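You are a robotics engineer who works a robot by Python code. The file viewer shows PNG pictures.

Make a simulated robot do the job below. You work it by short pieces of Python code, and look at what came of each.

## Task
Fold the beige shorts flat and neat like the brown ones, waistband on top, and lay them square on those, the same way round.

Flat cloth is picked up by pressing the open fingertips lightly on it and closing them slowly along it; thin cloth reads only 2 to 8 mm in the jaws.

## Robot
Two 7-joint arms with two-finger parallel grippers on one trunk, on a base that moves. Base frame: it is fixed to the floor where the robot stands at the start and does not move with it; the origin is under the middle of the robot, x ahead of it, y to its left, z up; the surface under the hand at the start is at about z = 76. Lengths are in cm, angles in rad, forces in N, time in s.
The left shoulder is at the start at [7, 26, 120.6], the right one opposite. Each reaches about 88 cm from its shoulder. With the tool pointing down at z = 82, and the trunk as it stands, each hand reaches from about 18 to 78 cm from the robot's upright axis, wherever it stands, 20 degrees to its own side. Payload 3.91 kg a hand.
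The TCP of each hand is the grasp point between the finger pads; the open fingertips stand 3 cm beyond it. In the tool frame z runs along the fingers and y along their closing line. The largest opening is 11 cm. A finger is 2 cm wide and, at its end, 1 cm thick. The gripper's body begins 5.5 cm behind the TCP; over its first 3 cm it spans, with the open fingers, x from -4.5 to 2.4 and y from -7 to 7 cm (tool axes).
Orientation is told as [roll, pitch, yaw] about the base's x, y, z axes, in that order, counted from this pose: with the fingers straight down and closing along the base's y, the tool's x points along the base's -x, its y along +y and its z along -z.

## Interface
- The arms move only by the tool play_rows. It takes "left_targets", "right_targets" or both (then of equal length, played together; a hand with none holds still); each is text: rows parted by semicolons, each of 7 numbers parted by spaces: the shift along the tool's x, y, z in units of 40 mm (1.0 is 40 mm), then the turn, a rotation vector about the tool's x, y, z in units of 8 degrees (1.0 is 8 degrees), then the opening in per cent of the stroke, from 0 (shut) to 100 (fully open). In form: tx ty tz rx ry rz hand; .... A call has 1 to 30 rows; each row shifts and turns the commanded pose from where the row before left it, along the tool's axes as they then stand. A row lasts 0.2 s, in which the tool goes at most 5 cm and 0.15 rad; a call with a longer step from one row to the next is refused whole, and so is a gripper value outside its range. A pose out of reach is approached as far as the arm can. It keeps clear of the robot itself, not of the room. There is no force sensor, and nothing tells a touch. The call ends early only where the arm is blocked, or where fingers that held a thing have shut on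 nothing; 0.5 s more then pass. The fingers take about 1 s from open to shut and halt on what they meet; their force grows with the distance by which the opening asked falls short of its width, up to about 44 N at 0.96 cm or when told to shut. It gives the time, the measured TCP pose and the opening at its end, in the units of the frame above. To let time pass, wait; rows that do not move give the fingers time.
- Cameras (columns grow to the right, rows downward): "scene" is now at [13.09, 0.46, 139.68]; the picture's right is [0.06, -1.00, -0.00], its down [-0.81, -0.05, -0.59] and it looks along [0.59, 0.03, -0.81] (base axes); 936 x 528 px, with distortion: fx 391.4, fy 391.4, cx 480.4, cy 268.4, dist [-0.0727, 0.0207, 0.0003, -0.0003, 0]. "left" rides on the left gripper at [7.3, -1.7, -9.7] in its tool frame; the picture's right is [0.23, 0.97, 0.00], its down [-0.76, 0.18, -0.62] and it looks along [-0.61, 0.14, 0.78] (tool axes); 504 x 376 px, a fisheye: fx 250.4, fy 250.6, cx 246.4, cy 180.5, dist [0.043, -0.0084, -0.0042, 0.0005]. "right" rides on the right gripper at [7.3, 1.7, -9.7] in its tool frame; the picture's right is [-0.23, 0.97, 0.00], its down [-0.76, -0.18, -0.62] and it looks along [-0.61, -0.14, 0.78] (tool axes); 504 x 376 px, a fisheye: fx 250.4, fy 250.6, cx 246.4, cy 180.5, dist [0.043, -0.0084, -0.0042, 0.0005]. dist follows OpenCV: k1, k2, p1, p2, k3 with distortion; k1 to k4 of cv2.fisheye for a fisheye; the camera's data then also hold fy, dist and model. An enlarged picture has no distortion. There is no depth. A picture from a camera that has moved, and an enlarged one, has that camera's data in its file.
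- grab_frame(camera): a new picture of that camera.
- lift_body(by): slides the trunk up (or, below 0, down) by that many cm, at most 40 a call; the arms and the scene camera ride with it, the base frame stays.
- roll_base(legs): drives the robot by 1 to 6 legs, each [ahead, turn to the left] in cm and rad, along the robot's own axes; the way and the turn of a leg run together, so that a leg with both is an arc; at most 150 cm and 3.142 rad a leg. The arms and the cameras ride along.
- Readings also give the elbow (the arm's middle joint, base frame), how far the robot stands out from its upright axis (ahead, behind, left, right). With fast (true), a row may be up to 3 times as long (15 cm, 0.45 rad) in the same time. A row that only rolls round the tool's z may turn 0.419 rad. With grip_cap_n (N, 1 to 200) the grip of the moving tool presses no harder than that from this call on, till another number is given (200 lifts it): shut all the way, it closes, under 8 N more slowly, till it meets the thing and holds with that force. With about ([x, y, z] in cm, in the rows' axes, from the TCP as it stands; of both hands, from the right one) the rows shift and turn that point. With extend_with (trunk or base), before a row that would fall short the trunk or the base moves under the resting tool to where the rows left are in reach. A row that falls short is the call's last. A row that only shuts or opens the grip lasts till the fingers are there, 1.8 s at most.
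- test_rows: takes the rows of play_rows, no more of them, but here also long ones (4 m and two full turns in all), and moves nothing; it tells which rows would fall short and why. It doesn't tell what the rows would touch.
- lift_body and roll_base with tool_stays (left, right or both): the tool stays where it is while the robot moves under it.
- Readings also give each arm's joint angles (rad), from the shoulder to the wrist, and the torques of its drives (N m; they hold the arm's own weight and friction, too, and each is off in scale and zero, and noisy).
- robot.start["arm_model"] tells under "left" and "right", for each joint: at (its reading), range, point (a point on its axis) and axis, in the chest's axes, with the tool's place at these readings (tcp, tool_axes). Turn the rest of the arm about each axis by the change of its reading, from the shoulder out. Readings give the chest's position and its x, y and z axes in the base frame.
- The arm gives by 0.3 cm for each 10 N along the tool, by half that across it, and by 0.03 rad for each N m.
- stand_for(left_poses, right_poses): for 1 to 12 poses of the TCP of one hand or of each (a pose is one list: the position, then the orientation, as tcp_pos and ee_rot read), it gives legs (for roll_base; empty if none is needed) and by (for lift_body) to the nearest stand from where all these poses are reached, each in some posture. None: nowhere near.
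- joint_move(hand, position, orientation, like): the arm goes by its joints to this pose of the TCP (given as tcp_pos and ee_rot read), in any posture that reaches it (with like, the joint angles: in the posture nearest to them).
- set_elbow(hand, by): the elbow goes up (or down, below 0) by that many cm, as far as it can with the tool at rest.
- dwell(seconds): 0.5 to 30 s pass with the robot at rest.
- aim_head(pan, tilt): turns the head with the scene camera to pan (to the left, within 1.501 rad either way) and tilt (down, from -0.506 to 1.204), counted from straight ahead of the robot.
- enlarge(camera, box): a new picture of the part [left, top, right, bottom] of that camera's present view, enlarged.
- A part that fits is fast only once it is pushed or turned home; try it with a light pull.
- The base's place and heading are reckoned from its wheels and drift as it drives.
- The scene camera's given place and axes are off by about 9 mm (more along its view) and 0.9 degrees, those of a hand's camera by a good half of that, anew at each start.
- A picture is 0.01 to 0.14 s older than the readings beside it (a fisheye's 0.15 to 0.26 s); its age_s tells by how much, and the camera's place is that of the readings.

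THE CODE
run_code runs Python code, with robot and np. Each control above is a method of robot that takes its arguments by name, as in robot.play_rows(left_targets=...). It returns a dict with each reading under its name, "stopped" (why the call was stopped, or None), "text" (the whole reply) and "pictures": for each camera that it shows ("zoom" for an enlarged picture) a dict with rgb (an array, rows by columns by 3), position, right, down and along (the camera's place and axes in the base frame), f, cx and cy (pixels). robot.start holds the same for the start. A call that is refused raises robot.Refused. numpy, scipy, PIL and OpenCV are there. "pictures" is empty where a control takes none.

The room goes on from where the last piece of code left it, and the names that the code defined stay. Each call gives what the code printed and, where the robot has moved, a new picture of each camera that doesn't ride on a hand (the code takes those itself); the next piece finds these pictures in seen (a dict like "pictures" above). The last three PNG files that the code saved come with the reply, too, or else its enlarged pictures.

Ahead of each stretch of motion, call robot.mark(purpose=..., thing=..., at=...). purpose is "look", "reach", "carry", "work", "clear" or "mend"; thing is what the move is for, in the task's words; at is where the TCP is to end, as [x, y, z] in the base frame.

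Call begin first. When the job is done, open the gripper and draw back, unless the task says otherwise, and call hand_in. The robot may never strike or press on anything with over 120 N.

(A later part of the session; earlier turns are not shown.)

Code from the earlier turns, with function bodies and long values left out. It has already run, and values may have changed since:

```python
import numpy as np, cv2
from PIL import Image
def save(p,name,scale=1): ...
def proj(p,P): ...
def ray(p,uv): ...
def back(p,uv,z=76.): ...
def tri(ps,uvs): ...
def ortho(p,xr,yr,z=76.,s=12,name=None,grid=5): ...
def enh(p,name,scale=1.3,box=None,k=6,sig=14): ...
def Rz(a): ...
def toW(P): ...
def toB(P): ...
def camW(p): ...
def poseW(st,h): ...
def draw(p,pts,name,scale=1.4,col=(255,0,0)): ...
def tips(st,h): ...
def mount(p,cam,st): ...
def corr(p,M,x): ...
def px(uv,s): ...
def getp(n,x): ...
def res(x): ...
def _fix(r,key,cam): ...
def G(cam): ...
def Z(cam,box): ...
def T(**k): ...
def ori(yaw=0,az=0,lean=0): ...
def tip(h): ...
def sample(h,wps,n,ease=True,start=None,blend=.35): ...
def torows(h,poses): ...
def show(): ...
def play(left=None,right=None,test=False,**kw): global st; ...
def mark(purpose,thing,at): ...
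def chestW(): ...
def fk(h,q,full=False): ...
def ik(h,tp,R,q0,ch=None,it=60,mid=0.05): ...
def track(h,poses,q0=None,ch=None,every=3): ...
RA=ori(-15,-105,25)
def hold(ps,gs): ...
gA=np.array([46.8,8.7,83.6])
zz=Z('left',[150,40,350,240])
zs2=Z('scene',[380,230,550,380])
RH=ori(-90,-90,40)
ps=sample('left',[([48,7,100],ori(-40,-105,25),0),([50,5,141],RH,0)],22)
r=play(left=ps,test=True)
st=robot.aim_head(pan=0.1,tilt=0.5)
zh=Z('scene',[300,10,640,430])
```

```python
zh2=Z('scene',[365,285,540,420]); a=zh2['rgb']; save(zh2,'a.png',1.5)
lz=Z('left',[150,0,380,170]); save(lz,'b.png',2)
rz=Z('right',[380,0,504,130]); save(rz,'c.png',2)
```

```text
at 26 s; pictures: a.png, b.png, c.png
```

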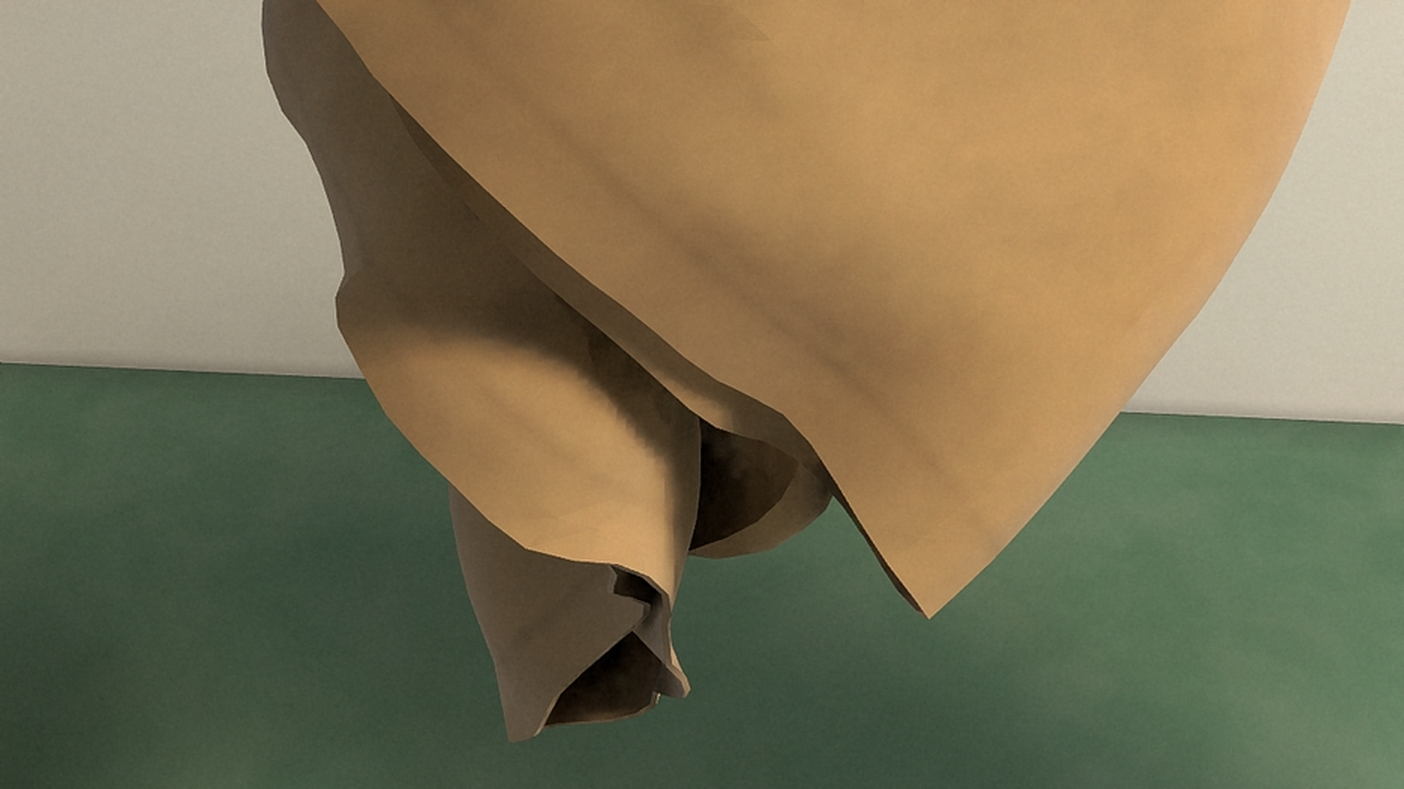

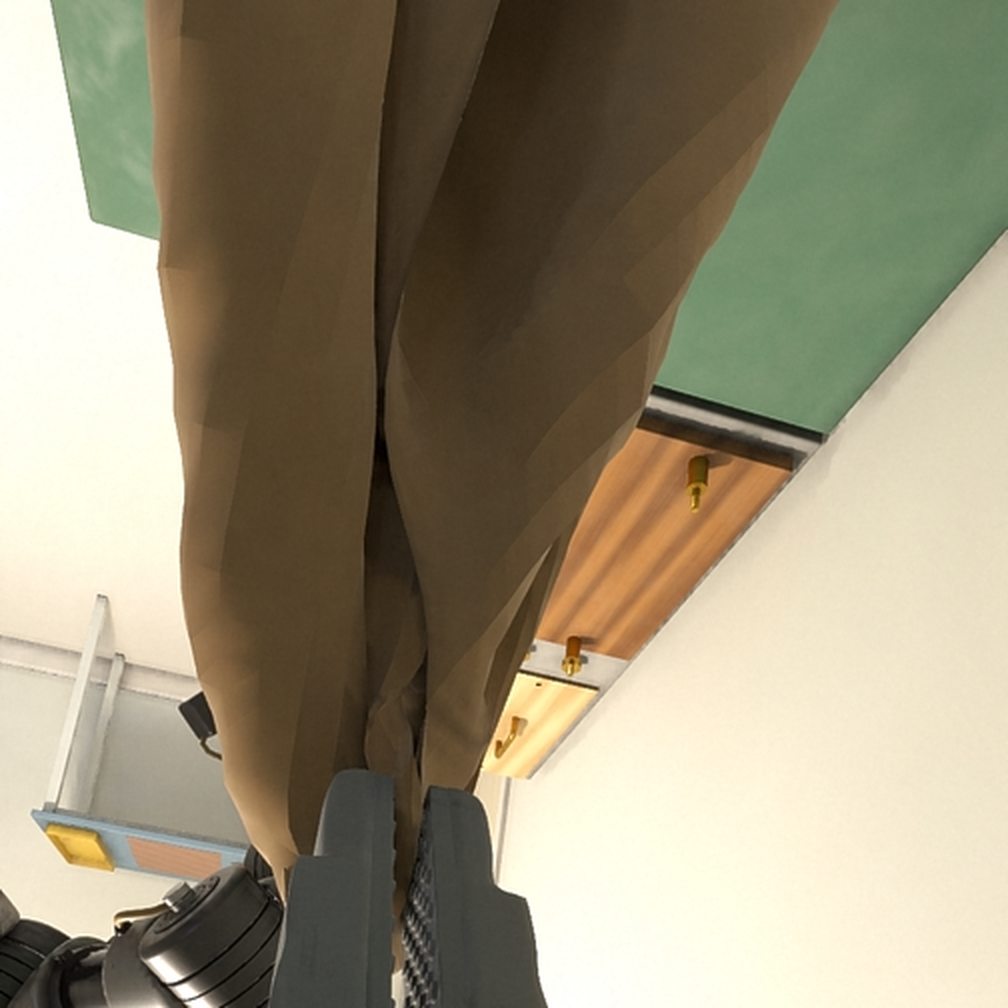

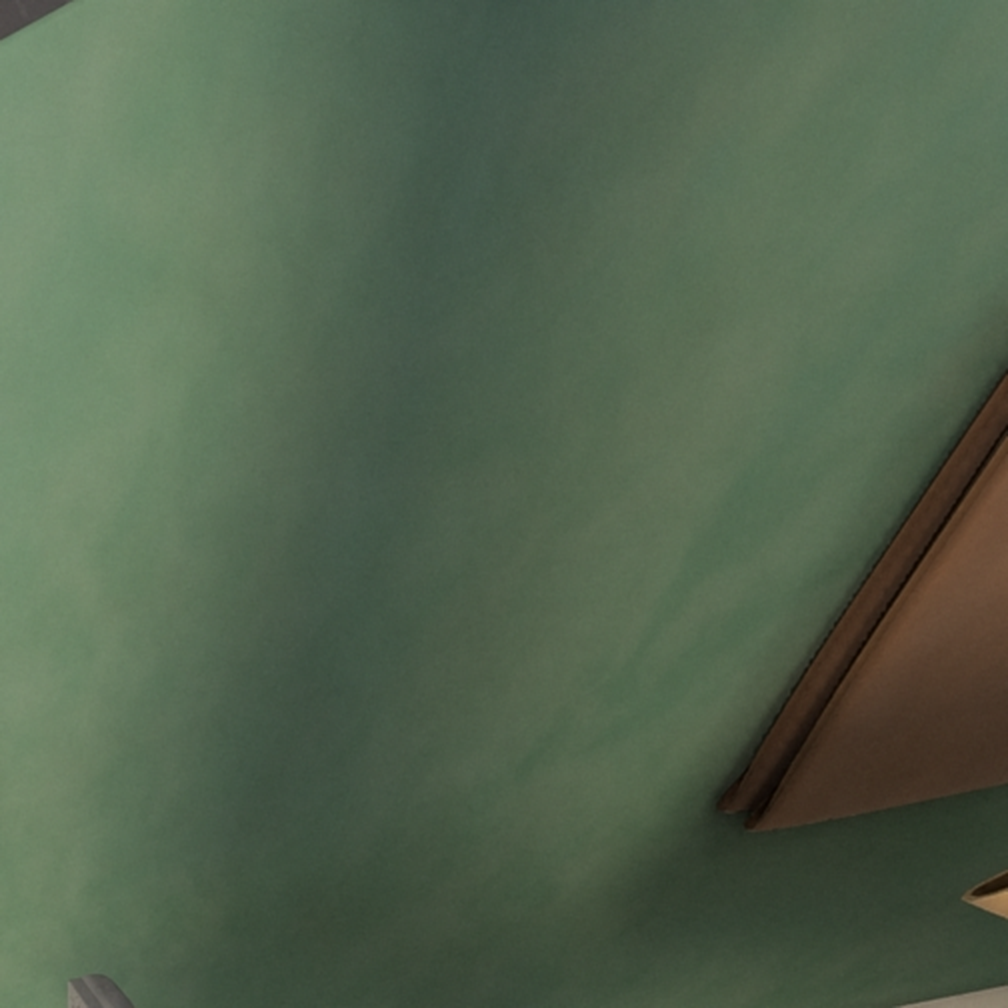

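```python
rz2=Z('right',[420,50,504,200]); save(rz2,'a.png',2)
for uv in [(930,618),(510,741),(690,692)]:
    d=ray(zh2,px(uv,1.5))[0]; o=zh2['position']
    print(uv,[ (o+d*(x-o[0])/d[0]).round(1).tolist() for x in (42,46,50,54)])
    print(tri([zh2,rz],[px(uv,1.5),px((963,897),2)]))
```

```text
(930, 618) [[42.0, 0.5, 115.3], [46.0, 0.5, 111.1], [50.0, 0.6, 106.8], [54.0, 0.6, 102.6]]
(array([ 53.293,   0.695, 106.173]), [1.94, 1.94])
(510, 741) [[42.0, 7.6, 111.9], [46.0, 8.7, 107.2], [50.0, 9.8, 102.4], [54.0, 10.9, 97.7]]
(array([56.612, 11.014, 99.728]), [3.33, 3.33])
(690, 692) [[42.0, 4.5, 113.3], [46.0, 5.1, 108.8], [50.0, 5.7, 104.3], [54.0, 6.4, 99.7]]
(array([ 55.086,   6.317, 102.618]), [2.74, 2.74])
at 26 s; pictures: a.png
```

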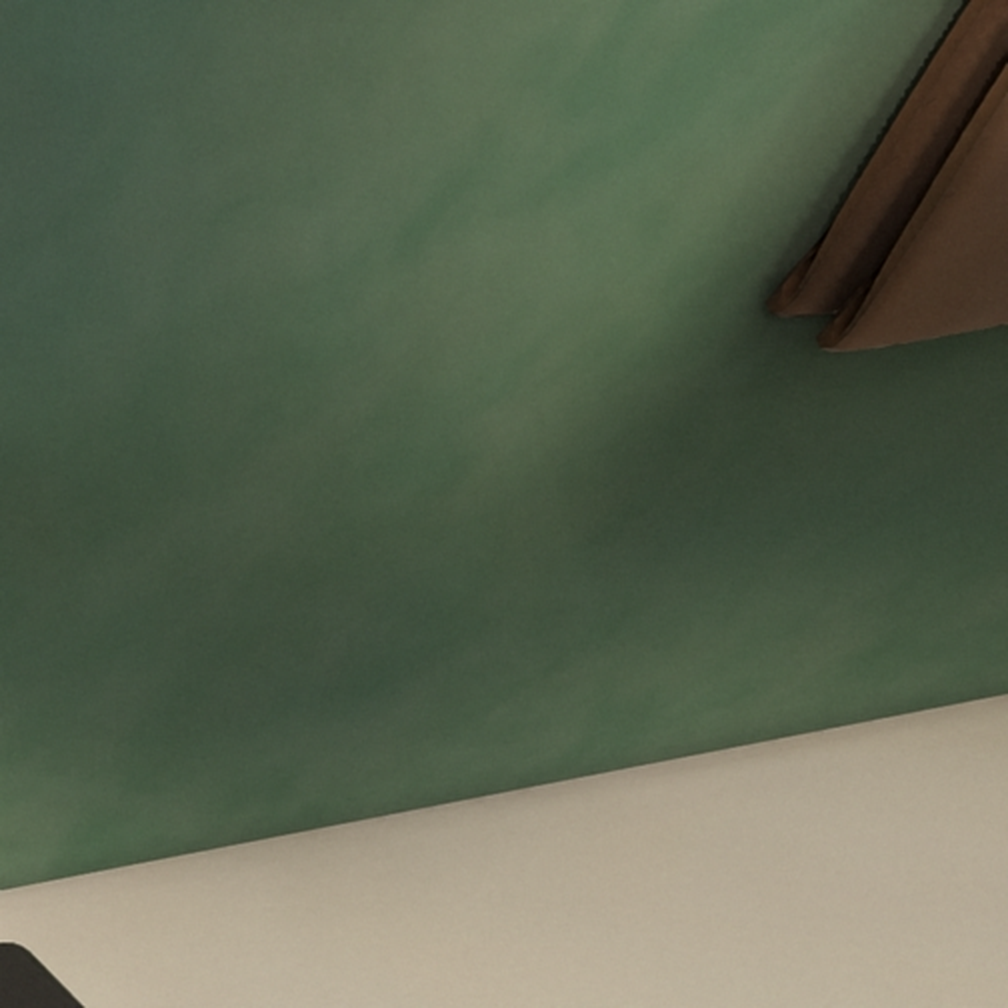

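```python
rz3=Z('right',[400,0,504,260]); save(rz3,'a.png',2)
rz4=Z('right',[330,0,504,174]); save(rz4,'b.png',2)
zh3=Z('scene',[340,200,600,420]); save(zh3,'c.png',1.4)
```

```text
at 26 s; pictures: a.png, b.png, c.png
```

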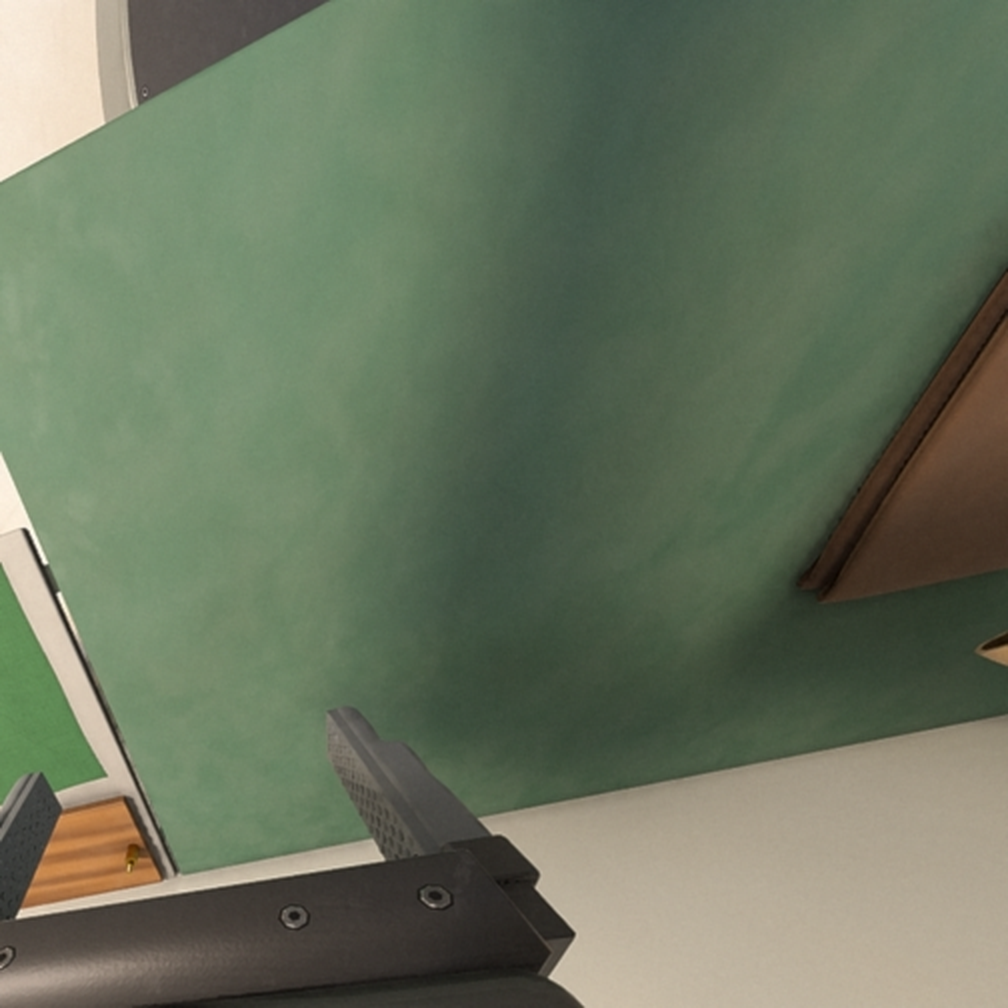

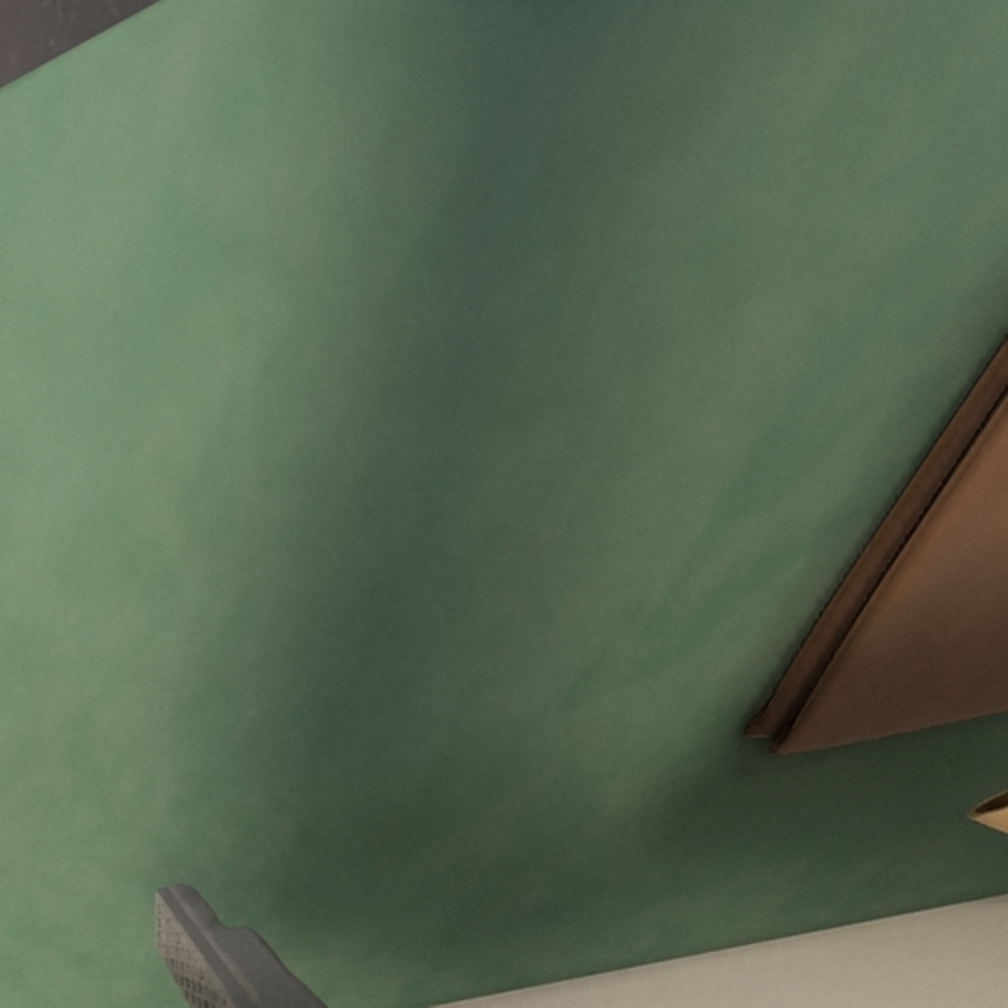

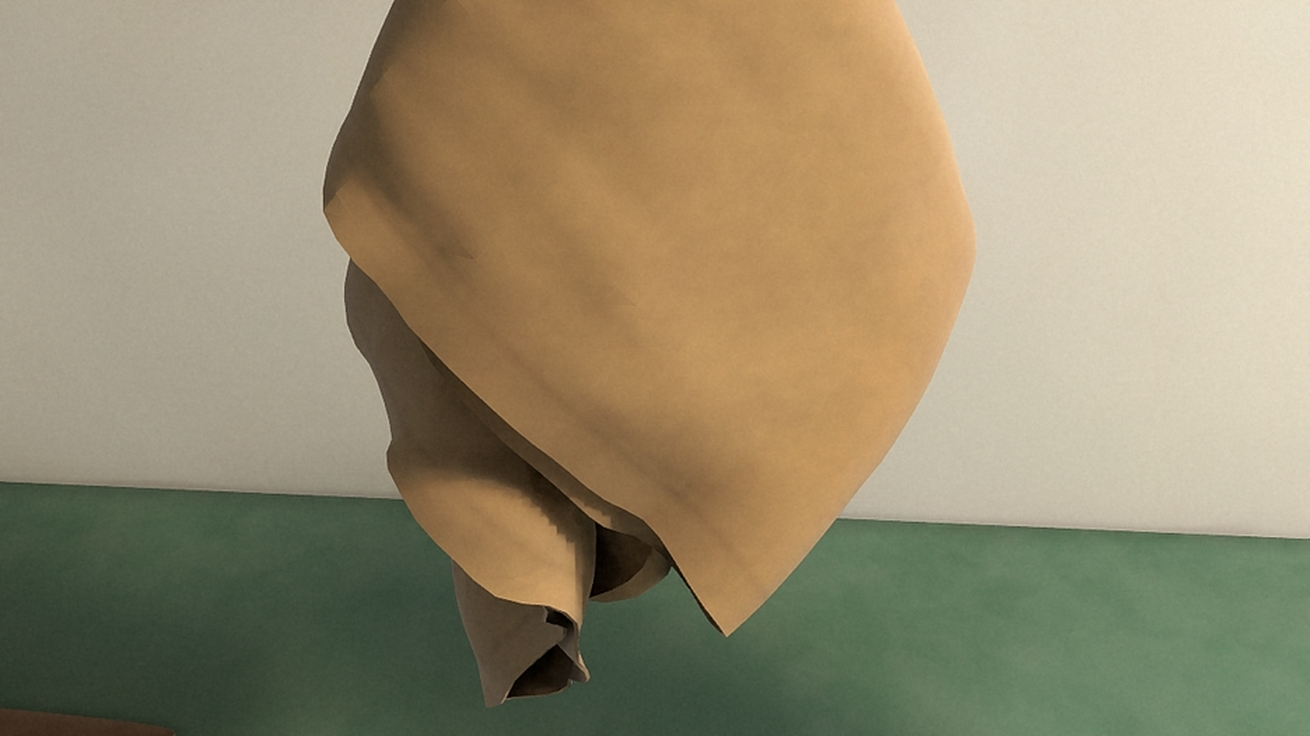

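```python
Cg=np.array([48,0.5,109.])
for lean in (100,115,130):
  for azz,yw in ((90,90),(75,75)):
    RC=ori(yw,azz,lean)
    ps=sample('right',[(Cg-RC[:,2]*10,RC,70)],24)
    ps2=ps+sample('right',[(Cg+RC[:,2]*2,RC,70)],4,start=ps[-1])
    print(lean,azz); play(right=ps2,test=True); track('right',ps2,every=100)
```

```text
100 90
right rows 28 max step [3.    0.106]
every row is in reach
0 [ 50. -30. 110.] [ 2.32  0.58 -2.12  1.83 -1.3   0.56  2.71] err 0.0 elbow [ 30. -46. 142.]
27 [ 48.   2. 109.] [ 1.18  0.63 -1.55  1.9   0.14  0.4   1.25] err 0.0 elbow [ 35. -47. 108.]
100 75
right rows 28 max step [3.  0.1]
every row is in reach
0 [ 50. -30. 110.] [ 2.32  0.58 -2.12  1.83 -1.3   0.55  2.72] err 0.0 elbow [ 30. -46. 142.]
27 [ 49.   2. 109.] [ 1.11  0.65 -1.54  2.07  0.23  0.03  1.13] err 0.0 elbow [ 34. -48. 107.]
115 90
right rows 28 max step [3.    0.113]
every row is in reach
0 [ 50. -30. 110.] [ 2.32  0.59 -2.12  1.83 -1.3   0.55  2.71] err 0.0 elbow [ 30. -46. 142.]
27 [ 48.   2. 110.] [ 1.04  0.56 -1.54  1.81  0.39  0.54  1.23] err 0.0 elbow [ 34. -45. 104.]
115 75
right rows 28 max step [3.    0.108]
every row is in reach
0 [ 50. -30. 110.] [ 2.32  0.59 -2.12  1.83 -1.3   0.55  2.72] err 0.0 elbow [ 30. -46. 142.]
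27 [ 48.   2. 110.] [ 0.96  0.58 -1.53  1.97  0.46  0.23  1.03] err 0.0 elbow [ 33. -46. 102.]
130 90
right rows 28 max step [3.    0.121]
every row is in reach
0 [ 50. -30. 110.] [ 2.32  0.59 -2.12  1.83 -1.29  0.55  2.72] err 0.0 elbow [ 30. -46. 142.]
27 [ 48.   2. 110.] [ 0.91  0.44 -1.51  1.68  0.64  0.7   1.28] err 0.0 elbow [ 33. -41.  99.]
130 75
right rows 28 max step [3.    0.118]
every row is in reach
0 [ 50. -30. 110.] [ 2.32  0.59 -2.12  1.84 -1.3   0.55  2.72] err 0.0 elbow [ 30. -46. 142.]
27 [ 48.   2. 110.] [ 0.83  0.46 -1.49  1.82  0.65  0.47  1.02] err 0.0 elbow [ 31. -41.  97.]
at 26 s; pictures: scene
```

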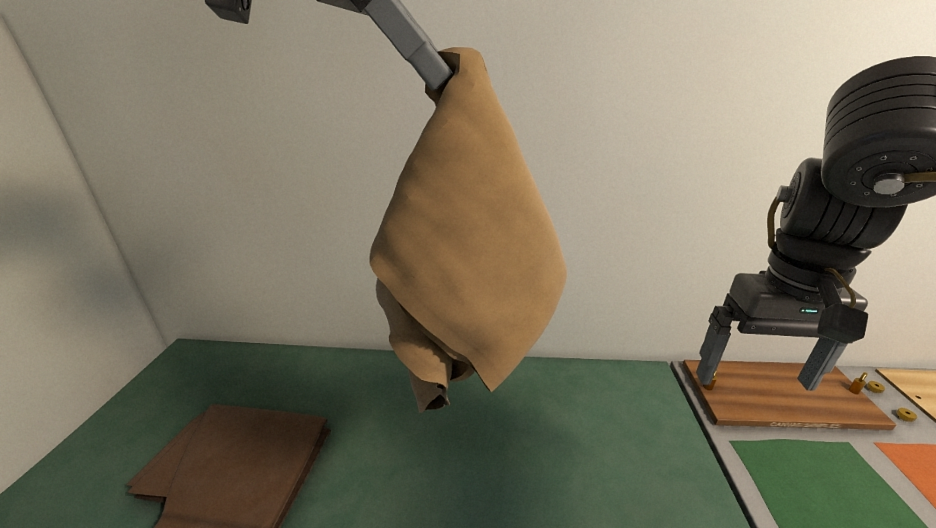

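```python
RC=ori(90,90,120); Cg=np.array([47,0.3,109.5])
ps=sample('right',[(Cg-RC[:,2]*11,RC,55)],21)
mark('reach','beige shorts, hem corner',Cg)
play(right=ps)
r2=G('right'); save(r2,'a.png',2); zh3=Z('scene',[340,200,640,470]); save(zh3,'c.png',1.4)
```

```text
left tip [ 49.9    5.08 141.04] z [-0.   -0.64 -0.77] y [ 1. -0. -0.] w 0.46 q [2.541, 0.398, -1.824, 1.281, -1.056, 1.154, 1.491] tq [16.99, -1.47, 5.86, -6.86, 1.26, 0.1, -0.15]
right tip [ 46.95  -9.23 103.98] z [-0.    0.87  0.5 ] y [-1. -0. -0.] w 6.22 q [1.033, 0.707, -1.838, 1.684, 0.873, 0.829, 1.426] tq [12.19, 5.09, 8.36, 2.44, 2.44, 0.04, -0.06]
t 30.9 chest [  0.   -0.  120.5] stopped None
at 31 s; pictures: scene, a.png, c.png
```

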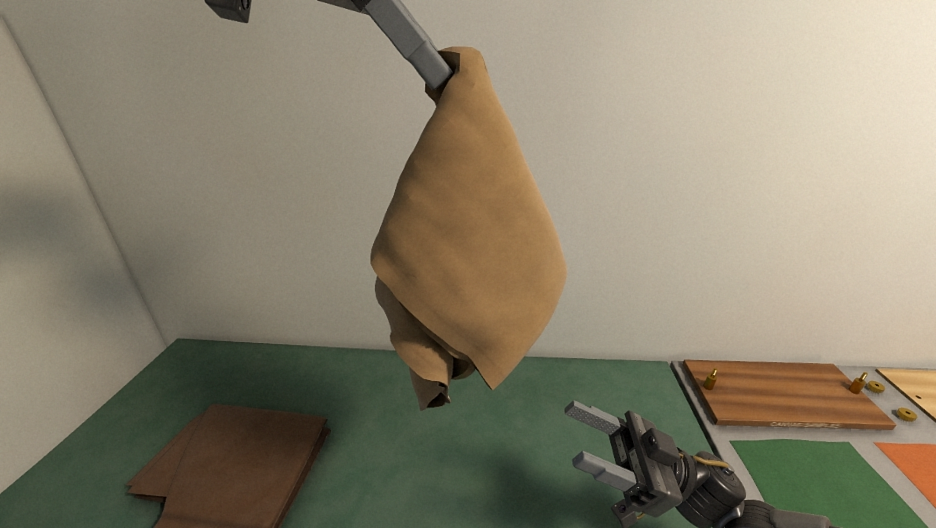

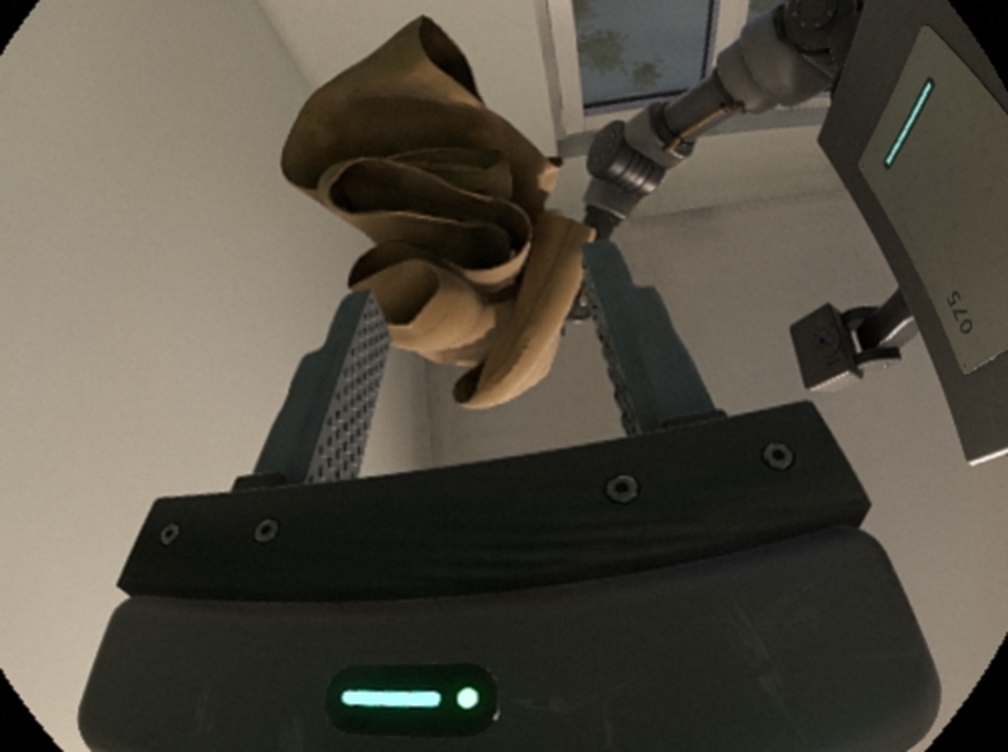

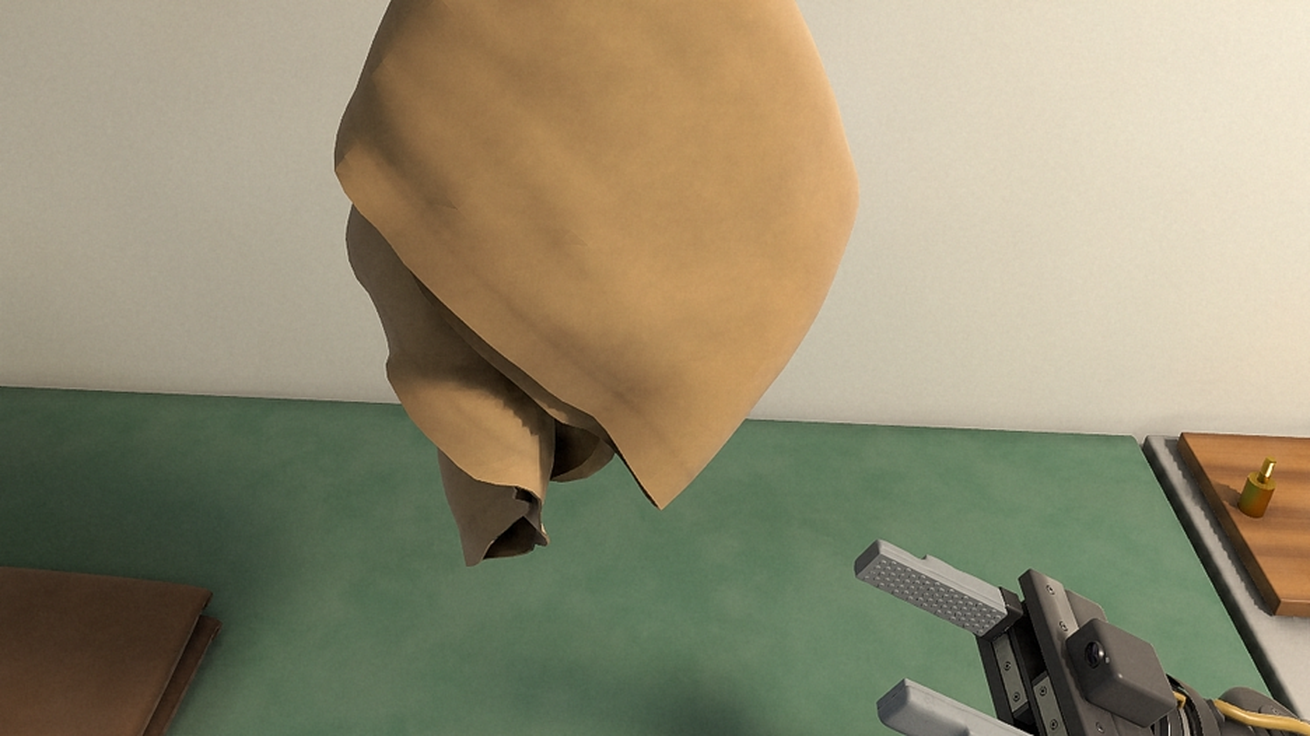

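```python
rz=Z('right',[130,0,330,215]); zh3=Z('scene',[340,200,640,470])
a=rz.copy(); a['rgb']=np.clip((rz['rgb']/255.)**.65*290,0,255).astype(np.uint8)
def epi(p,uv,s,xs=np.arange(38,58,1.)):
    d=ray(p,px(uv,s))[0]; o=p['position']; return [o+d*(x-o[0])/d[0] for x in xs]
draw(a,epi(zh3,(661,509),1.4)+epi(zh3,(858,200),1.4),'a.png',2.4); save(zh3,'b.png',1.4)
```

```text
at 31 s; pictures: a.png, b.png
```

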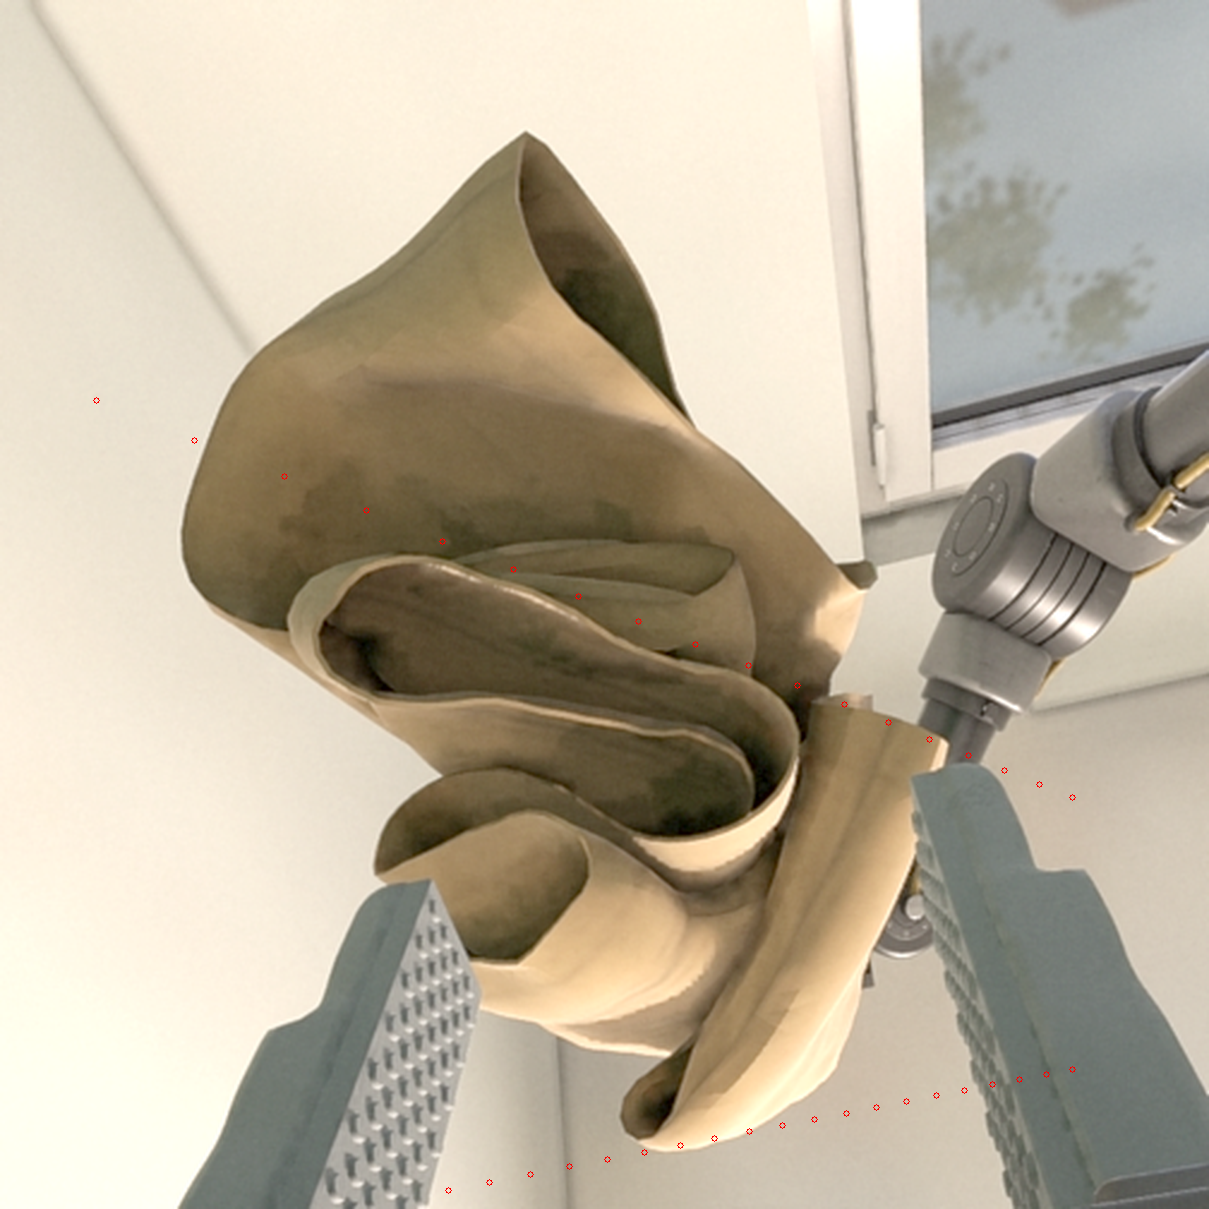

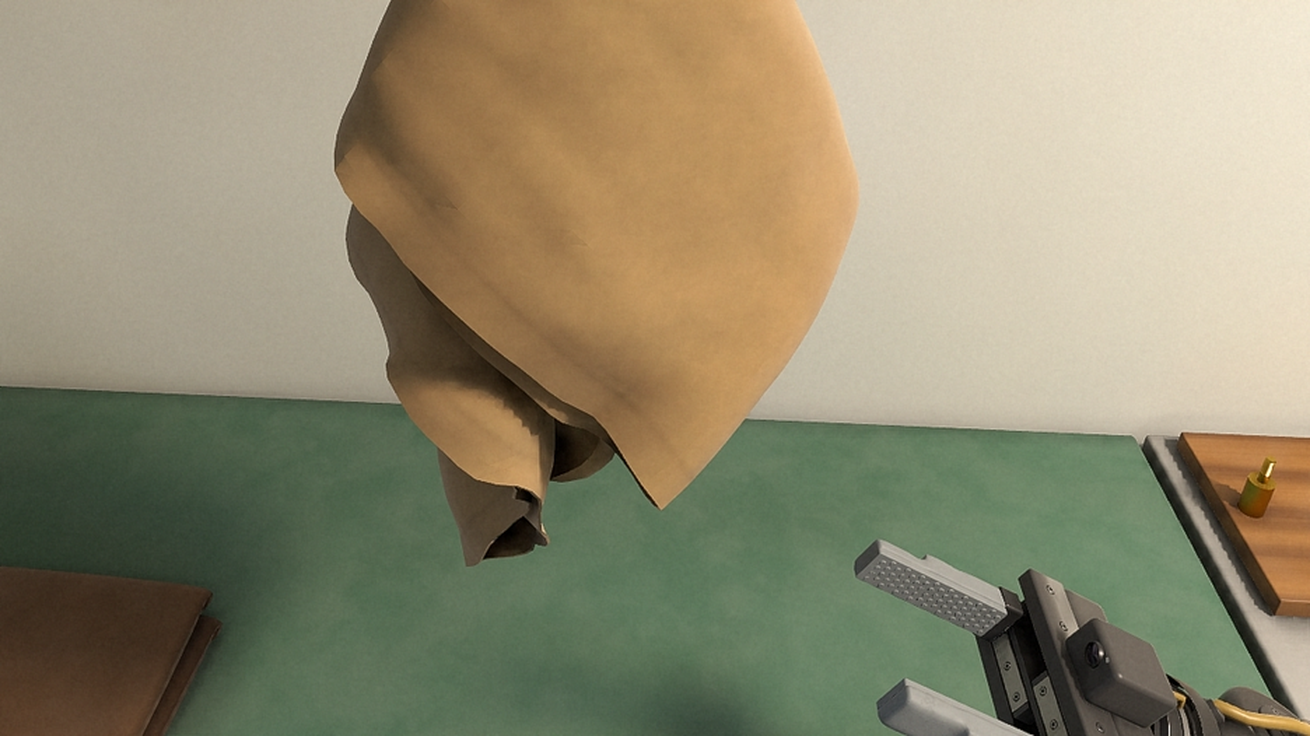

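```python
rzz=Z('right',[232,85,316,190]); 
def bright(p,g=.65,k=290):
    a=p.copy(); a['rgb']=np.clip((p['rgb']/255.)**g*k,0,255).astype(np.uint8); return a
draw(bright(rzz,.9,270),epi(zh3,(661,509),1.4),'a.png',2.4)
zh4=Z('scene',[440,320,540,410]); save(zh4,'b.png',1.4)
for uv in [(945,743),(812,700),(850,693)]: print(uv,tri([zh3,rz],[px((661,509),1.4),px(uv,2.4)]))
for uv in [(527,133),(520,962),(377,870),(812,700)]: print(uv,tri([rz4,rz],[px((968,815),2),px(uv,2.4)]))
print('far leg',tri([zh3,rz],[px((467,566),1.4),px((527,133),2.4)]))
print('curl',tri([zh3,rz],[px((858,200),1.4),px((680,1148),2.4)]))
```

```text
(945, 743) (array([ 41.599,   0.444, 115.956]), [0.03, 0.03])
(812, 700) (array([ 44.681,   0.379, 112.855]), [0.09, 0.09])
(850, 693) (array([ 43.893,   0.529, 113.421]), [0.14, 0.14])
(527, 133) (array([ 52.086,   5.38 , 104.509]), [4.43, 4.43])
(520, 962) (array([ 51.746,  -5.911, 111.223]), [0.06, 0.06])
(377, 870) (array([ 53.504,  -3.682, 109.737]), [0.68, 0.68])
(812, 700) (array([ 48.479,  -3.912, 109.819]), [3.98, 3.98])
far leg (array([ 48.321,   9.179, 104.753]), [0.01, 0.01])
curl (array([ 51.005,  -6.76 , 123.069]), [0.05, 0.05])
at 31 s; pictures: a.png, b.png
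```

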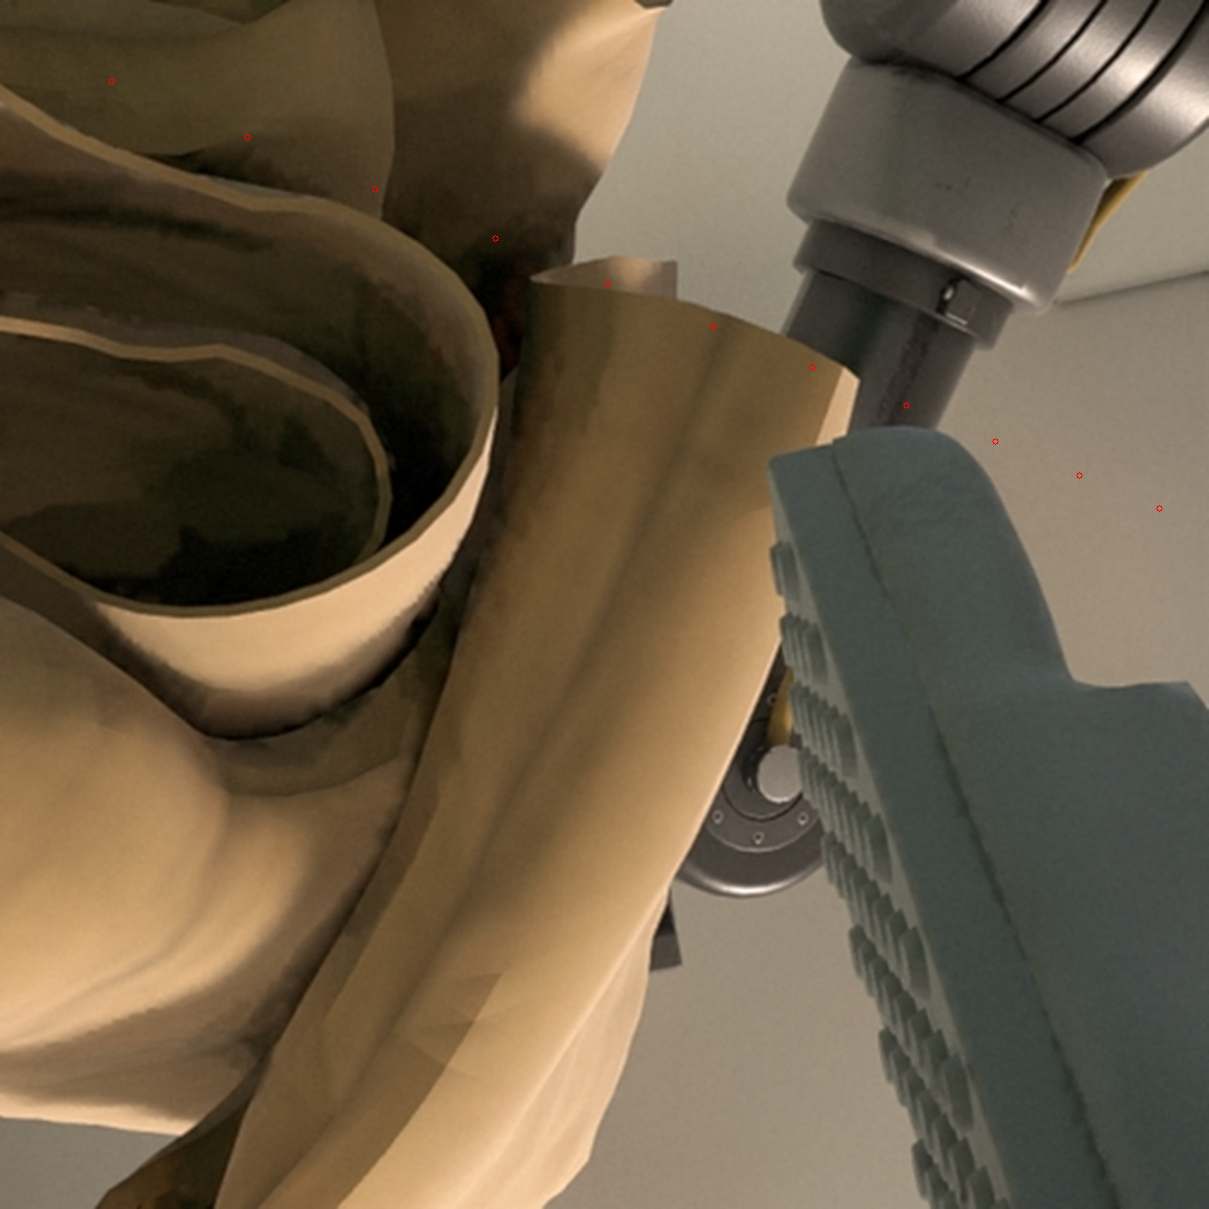

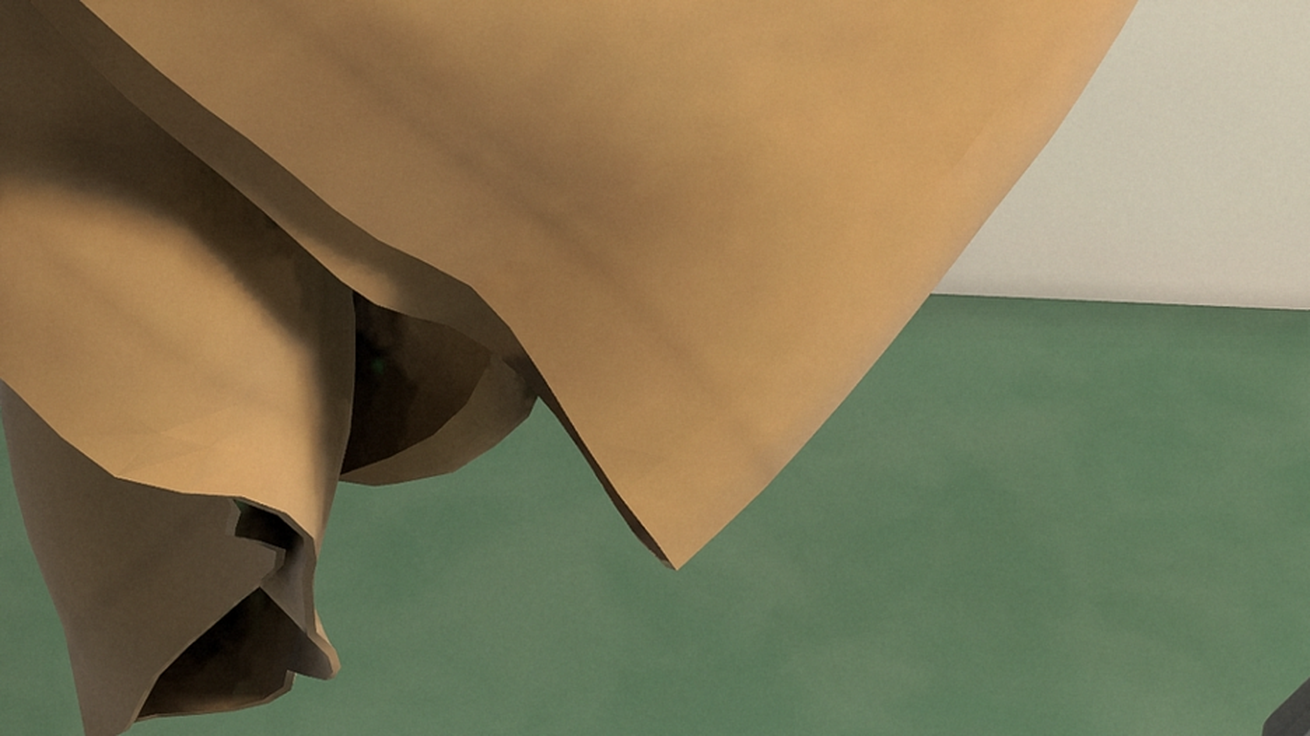

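```python
def frame(z,y):
    z=np.array(z,float); z/=np.linalg.norm(z); y=np.array(y,float); y-=z*(y@z); y/=np.linalg.norm(y)
    return np.stack([np.cross(y,z),y,z],1)
def curve_match(pa,uv,sa,pb,poly,sb):
    best=None; poly=np.array(poly,float)
    for i in range(len(poly)-1):
        for t in np.linspace(0,1,40):
            P,e=tri([pa,pb],[px(uv,sa),px(poly[i]*(1-t)+poly[i+1]*t,sb)])
            if best is None or e[0]<best[1]: best=(P.round(2),e[0])
    return best
seam=[(720,320),(665,490),(560,700),(440,940),(330,1110),(260,1205)]
for uv in [(678,568),(770,485),(930,295),(1060,125)]: print(uv,curve_match(zh4,uv,1.4,rzz,seam,2.4))
RC=frame((.2,.88,.43),(-.87,0,.5)); gC=np.array([44.4,1.5,116.3])
pts=[gC+RC[:,1]*s*3.0+RC[:,0]*x-RC[:,2]*d for s in(-1,1) for x in (-1,1) for d in (0,2)]
draw(bright(rzz,.9,270),pts,'a.png',2); draw(zh4,pts,'b.png',1.2)
```

```text
(678, 568) (array([ 42.96,   0.4 , 114.54]), 0.0)
(770, 485) (array([ 43.65,  -0.66, 115.25]), 0.0)
(930, 295) (array([ 45.44,  -2.55, 116.74]), 0.0)
(1060, 125) (array([ 47.04,  -4.13, 118.16]), 0.0)
at 31 s; pictures: a.png, b.png
```

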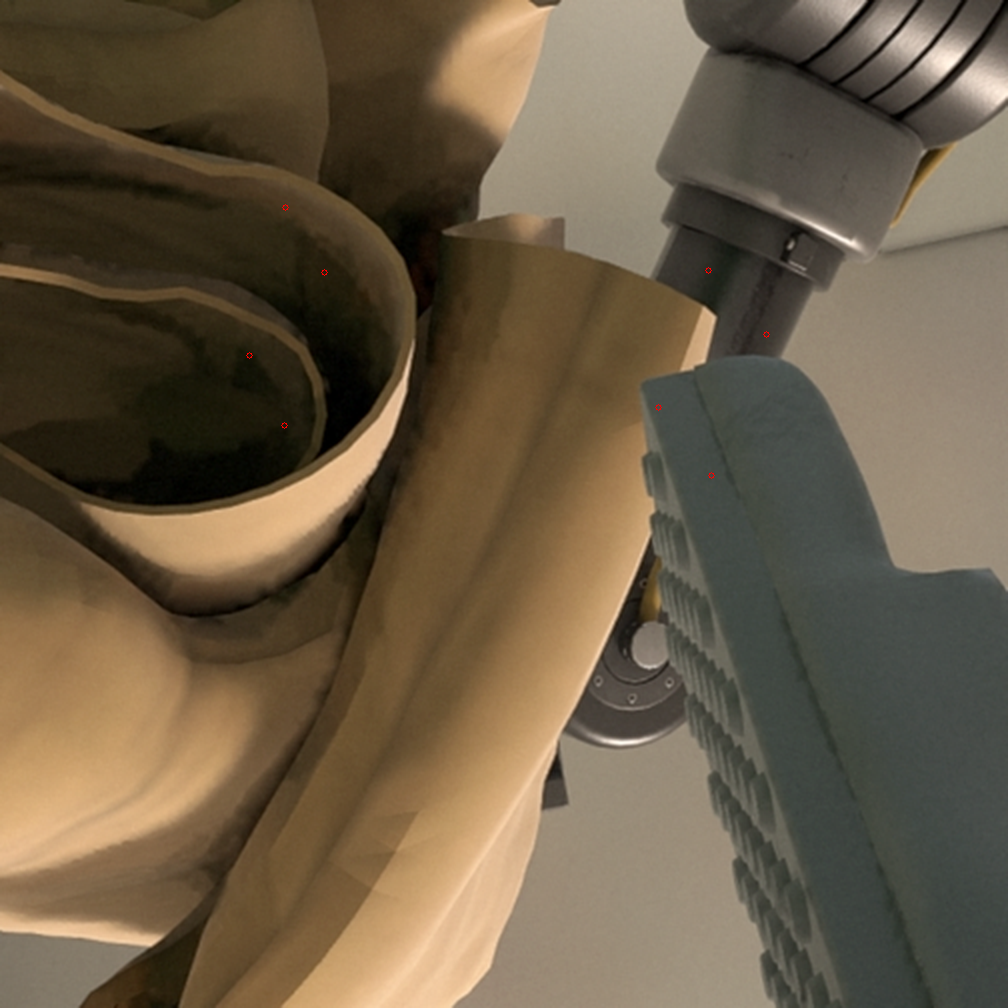

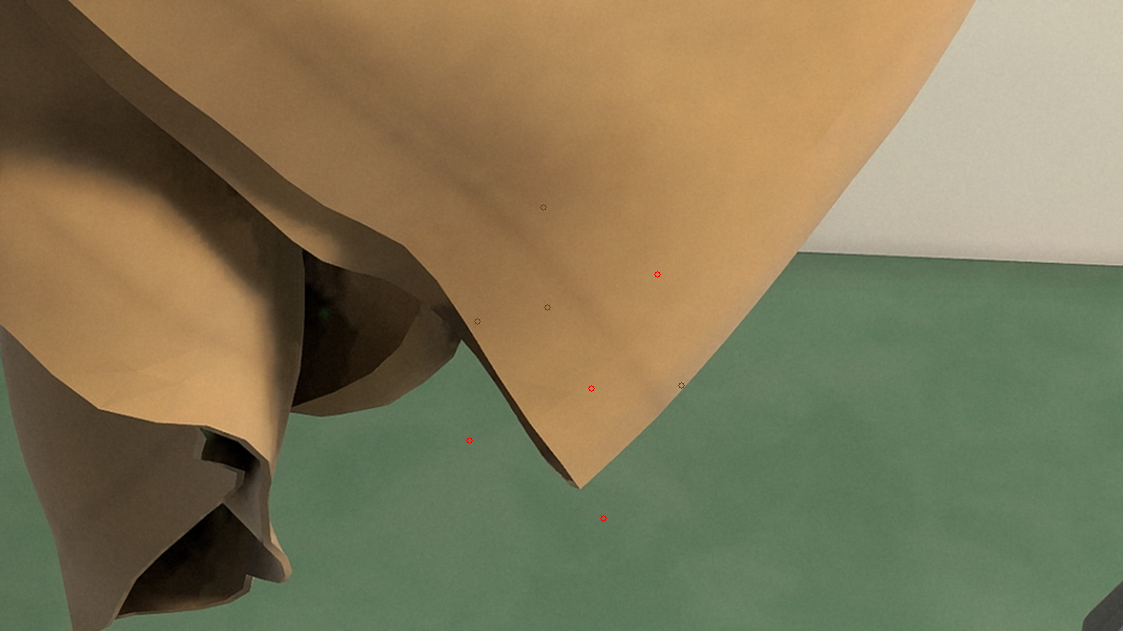

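```python
rw=Z('right',[170,120,254,200]); 
Wc=np.array([51.75,-5.91,111.22])
pts=[Wc+[0,0,k] for k in(0,2,4,6)]+[Wc+[k,0,0] for k in(-2,2)]+[Wc+[0,2,0],Wc+[0,4,0]]
draw(bright(rw,.9,270),pts,'a.png',2.2)
enh(rw,'b.png',2.2,k=3,sig=8)
im=Image.fromarray(rz4['rgb'][380:440,450:504]).resize((810,900),Image.BICUBIC); im.save('c.png')
print(rw['position'])
```

```text
[ 44.925 -16.724  91.073]
at 31 s; pictures: a.png, b.png, c.png
```

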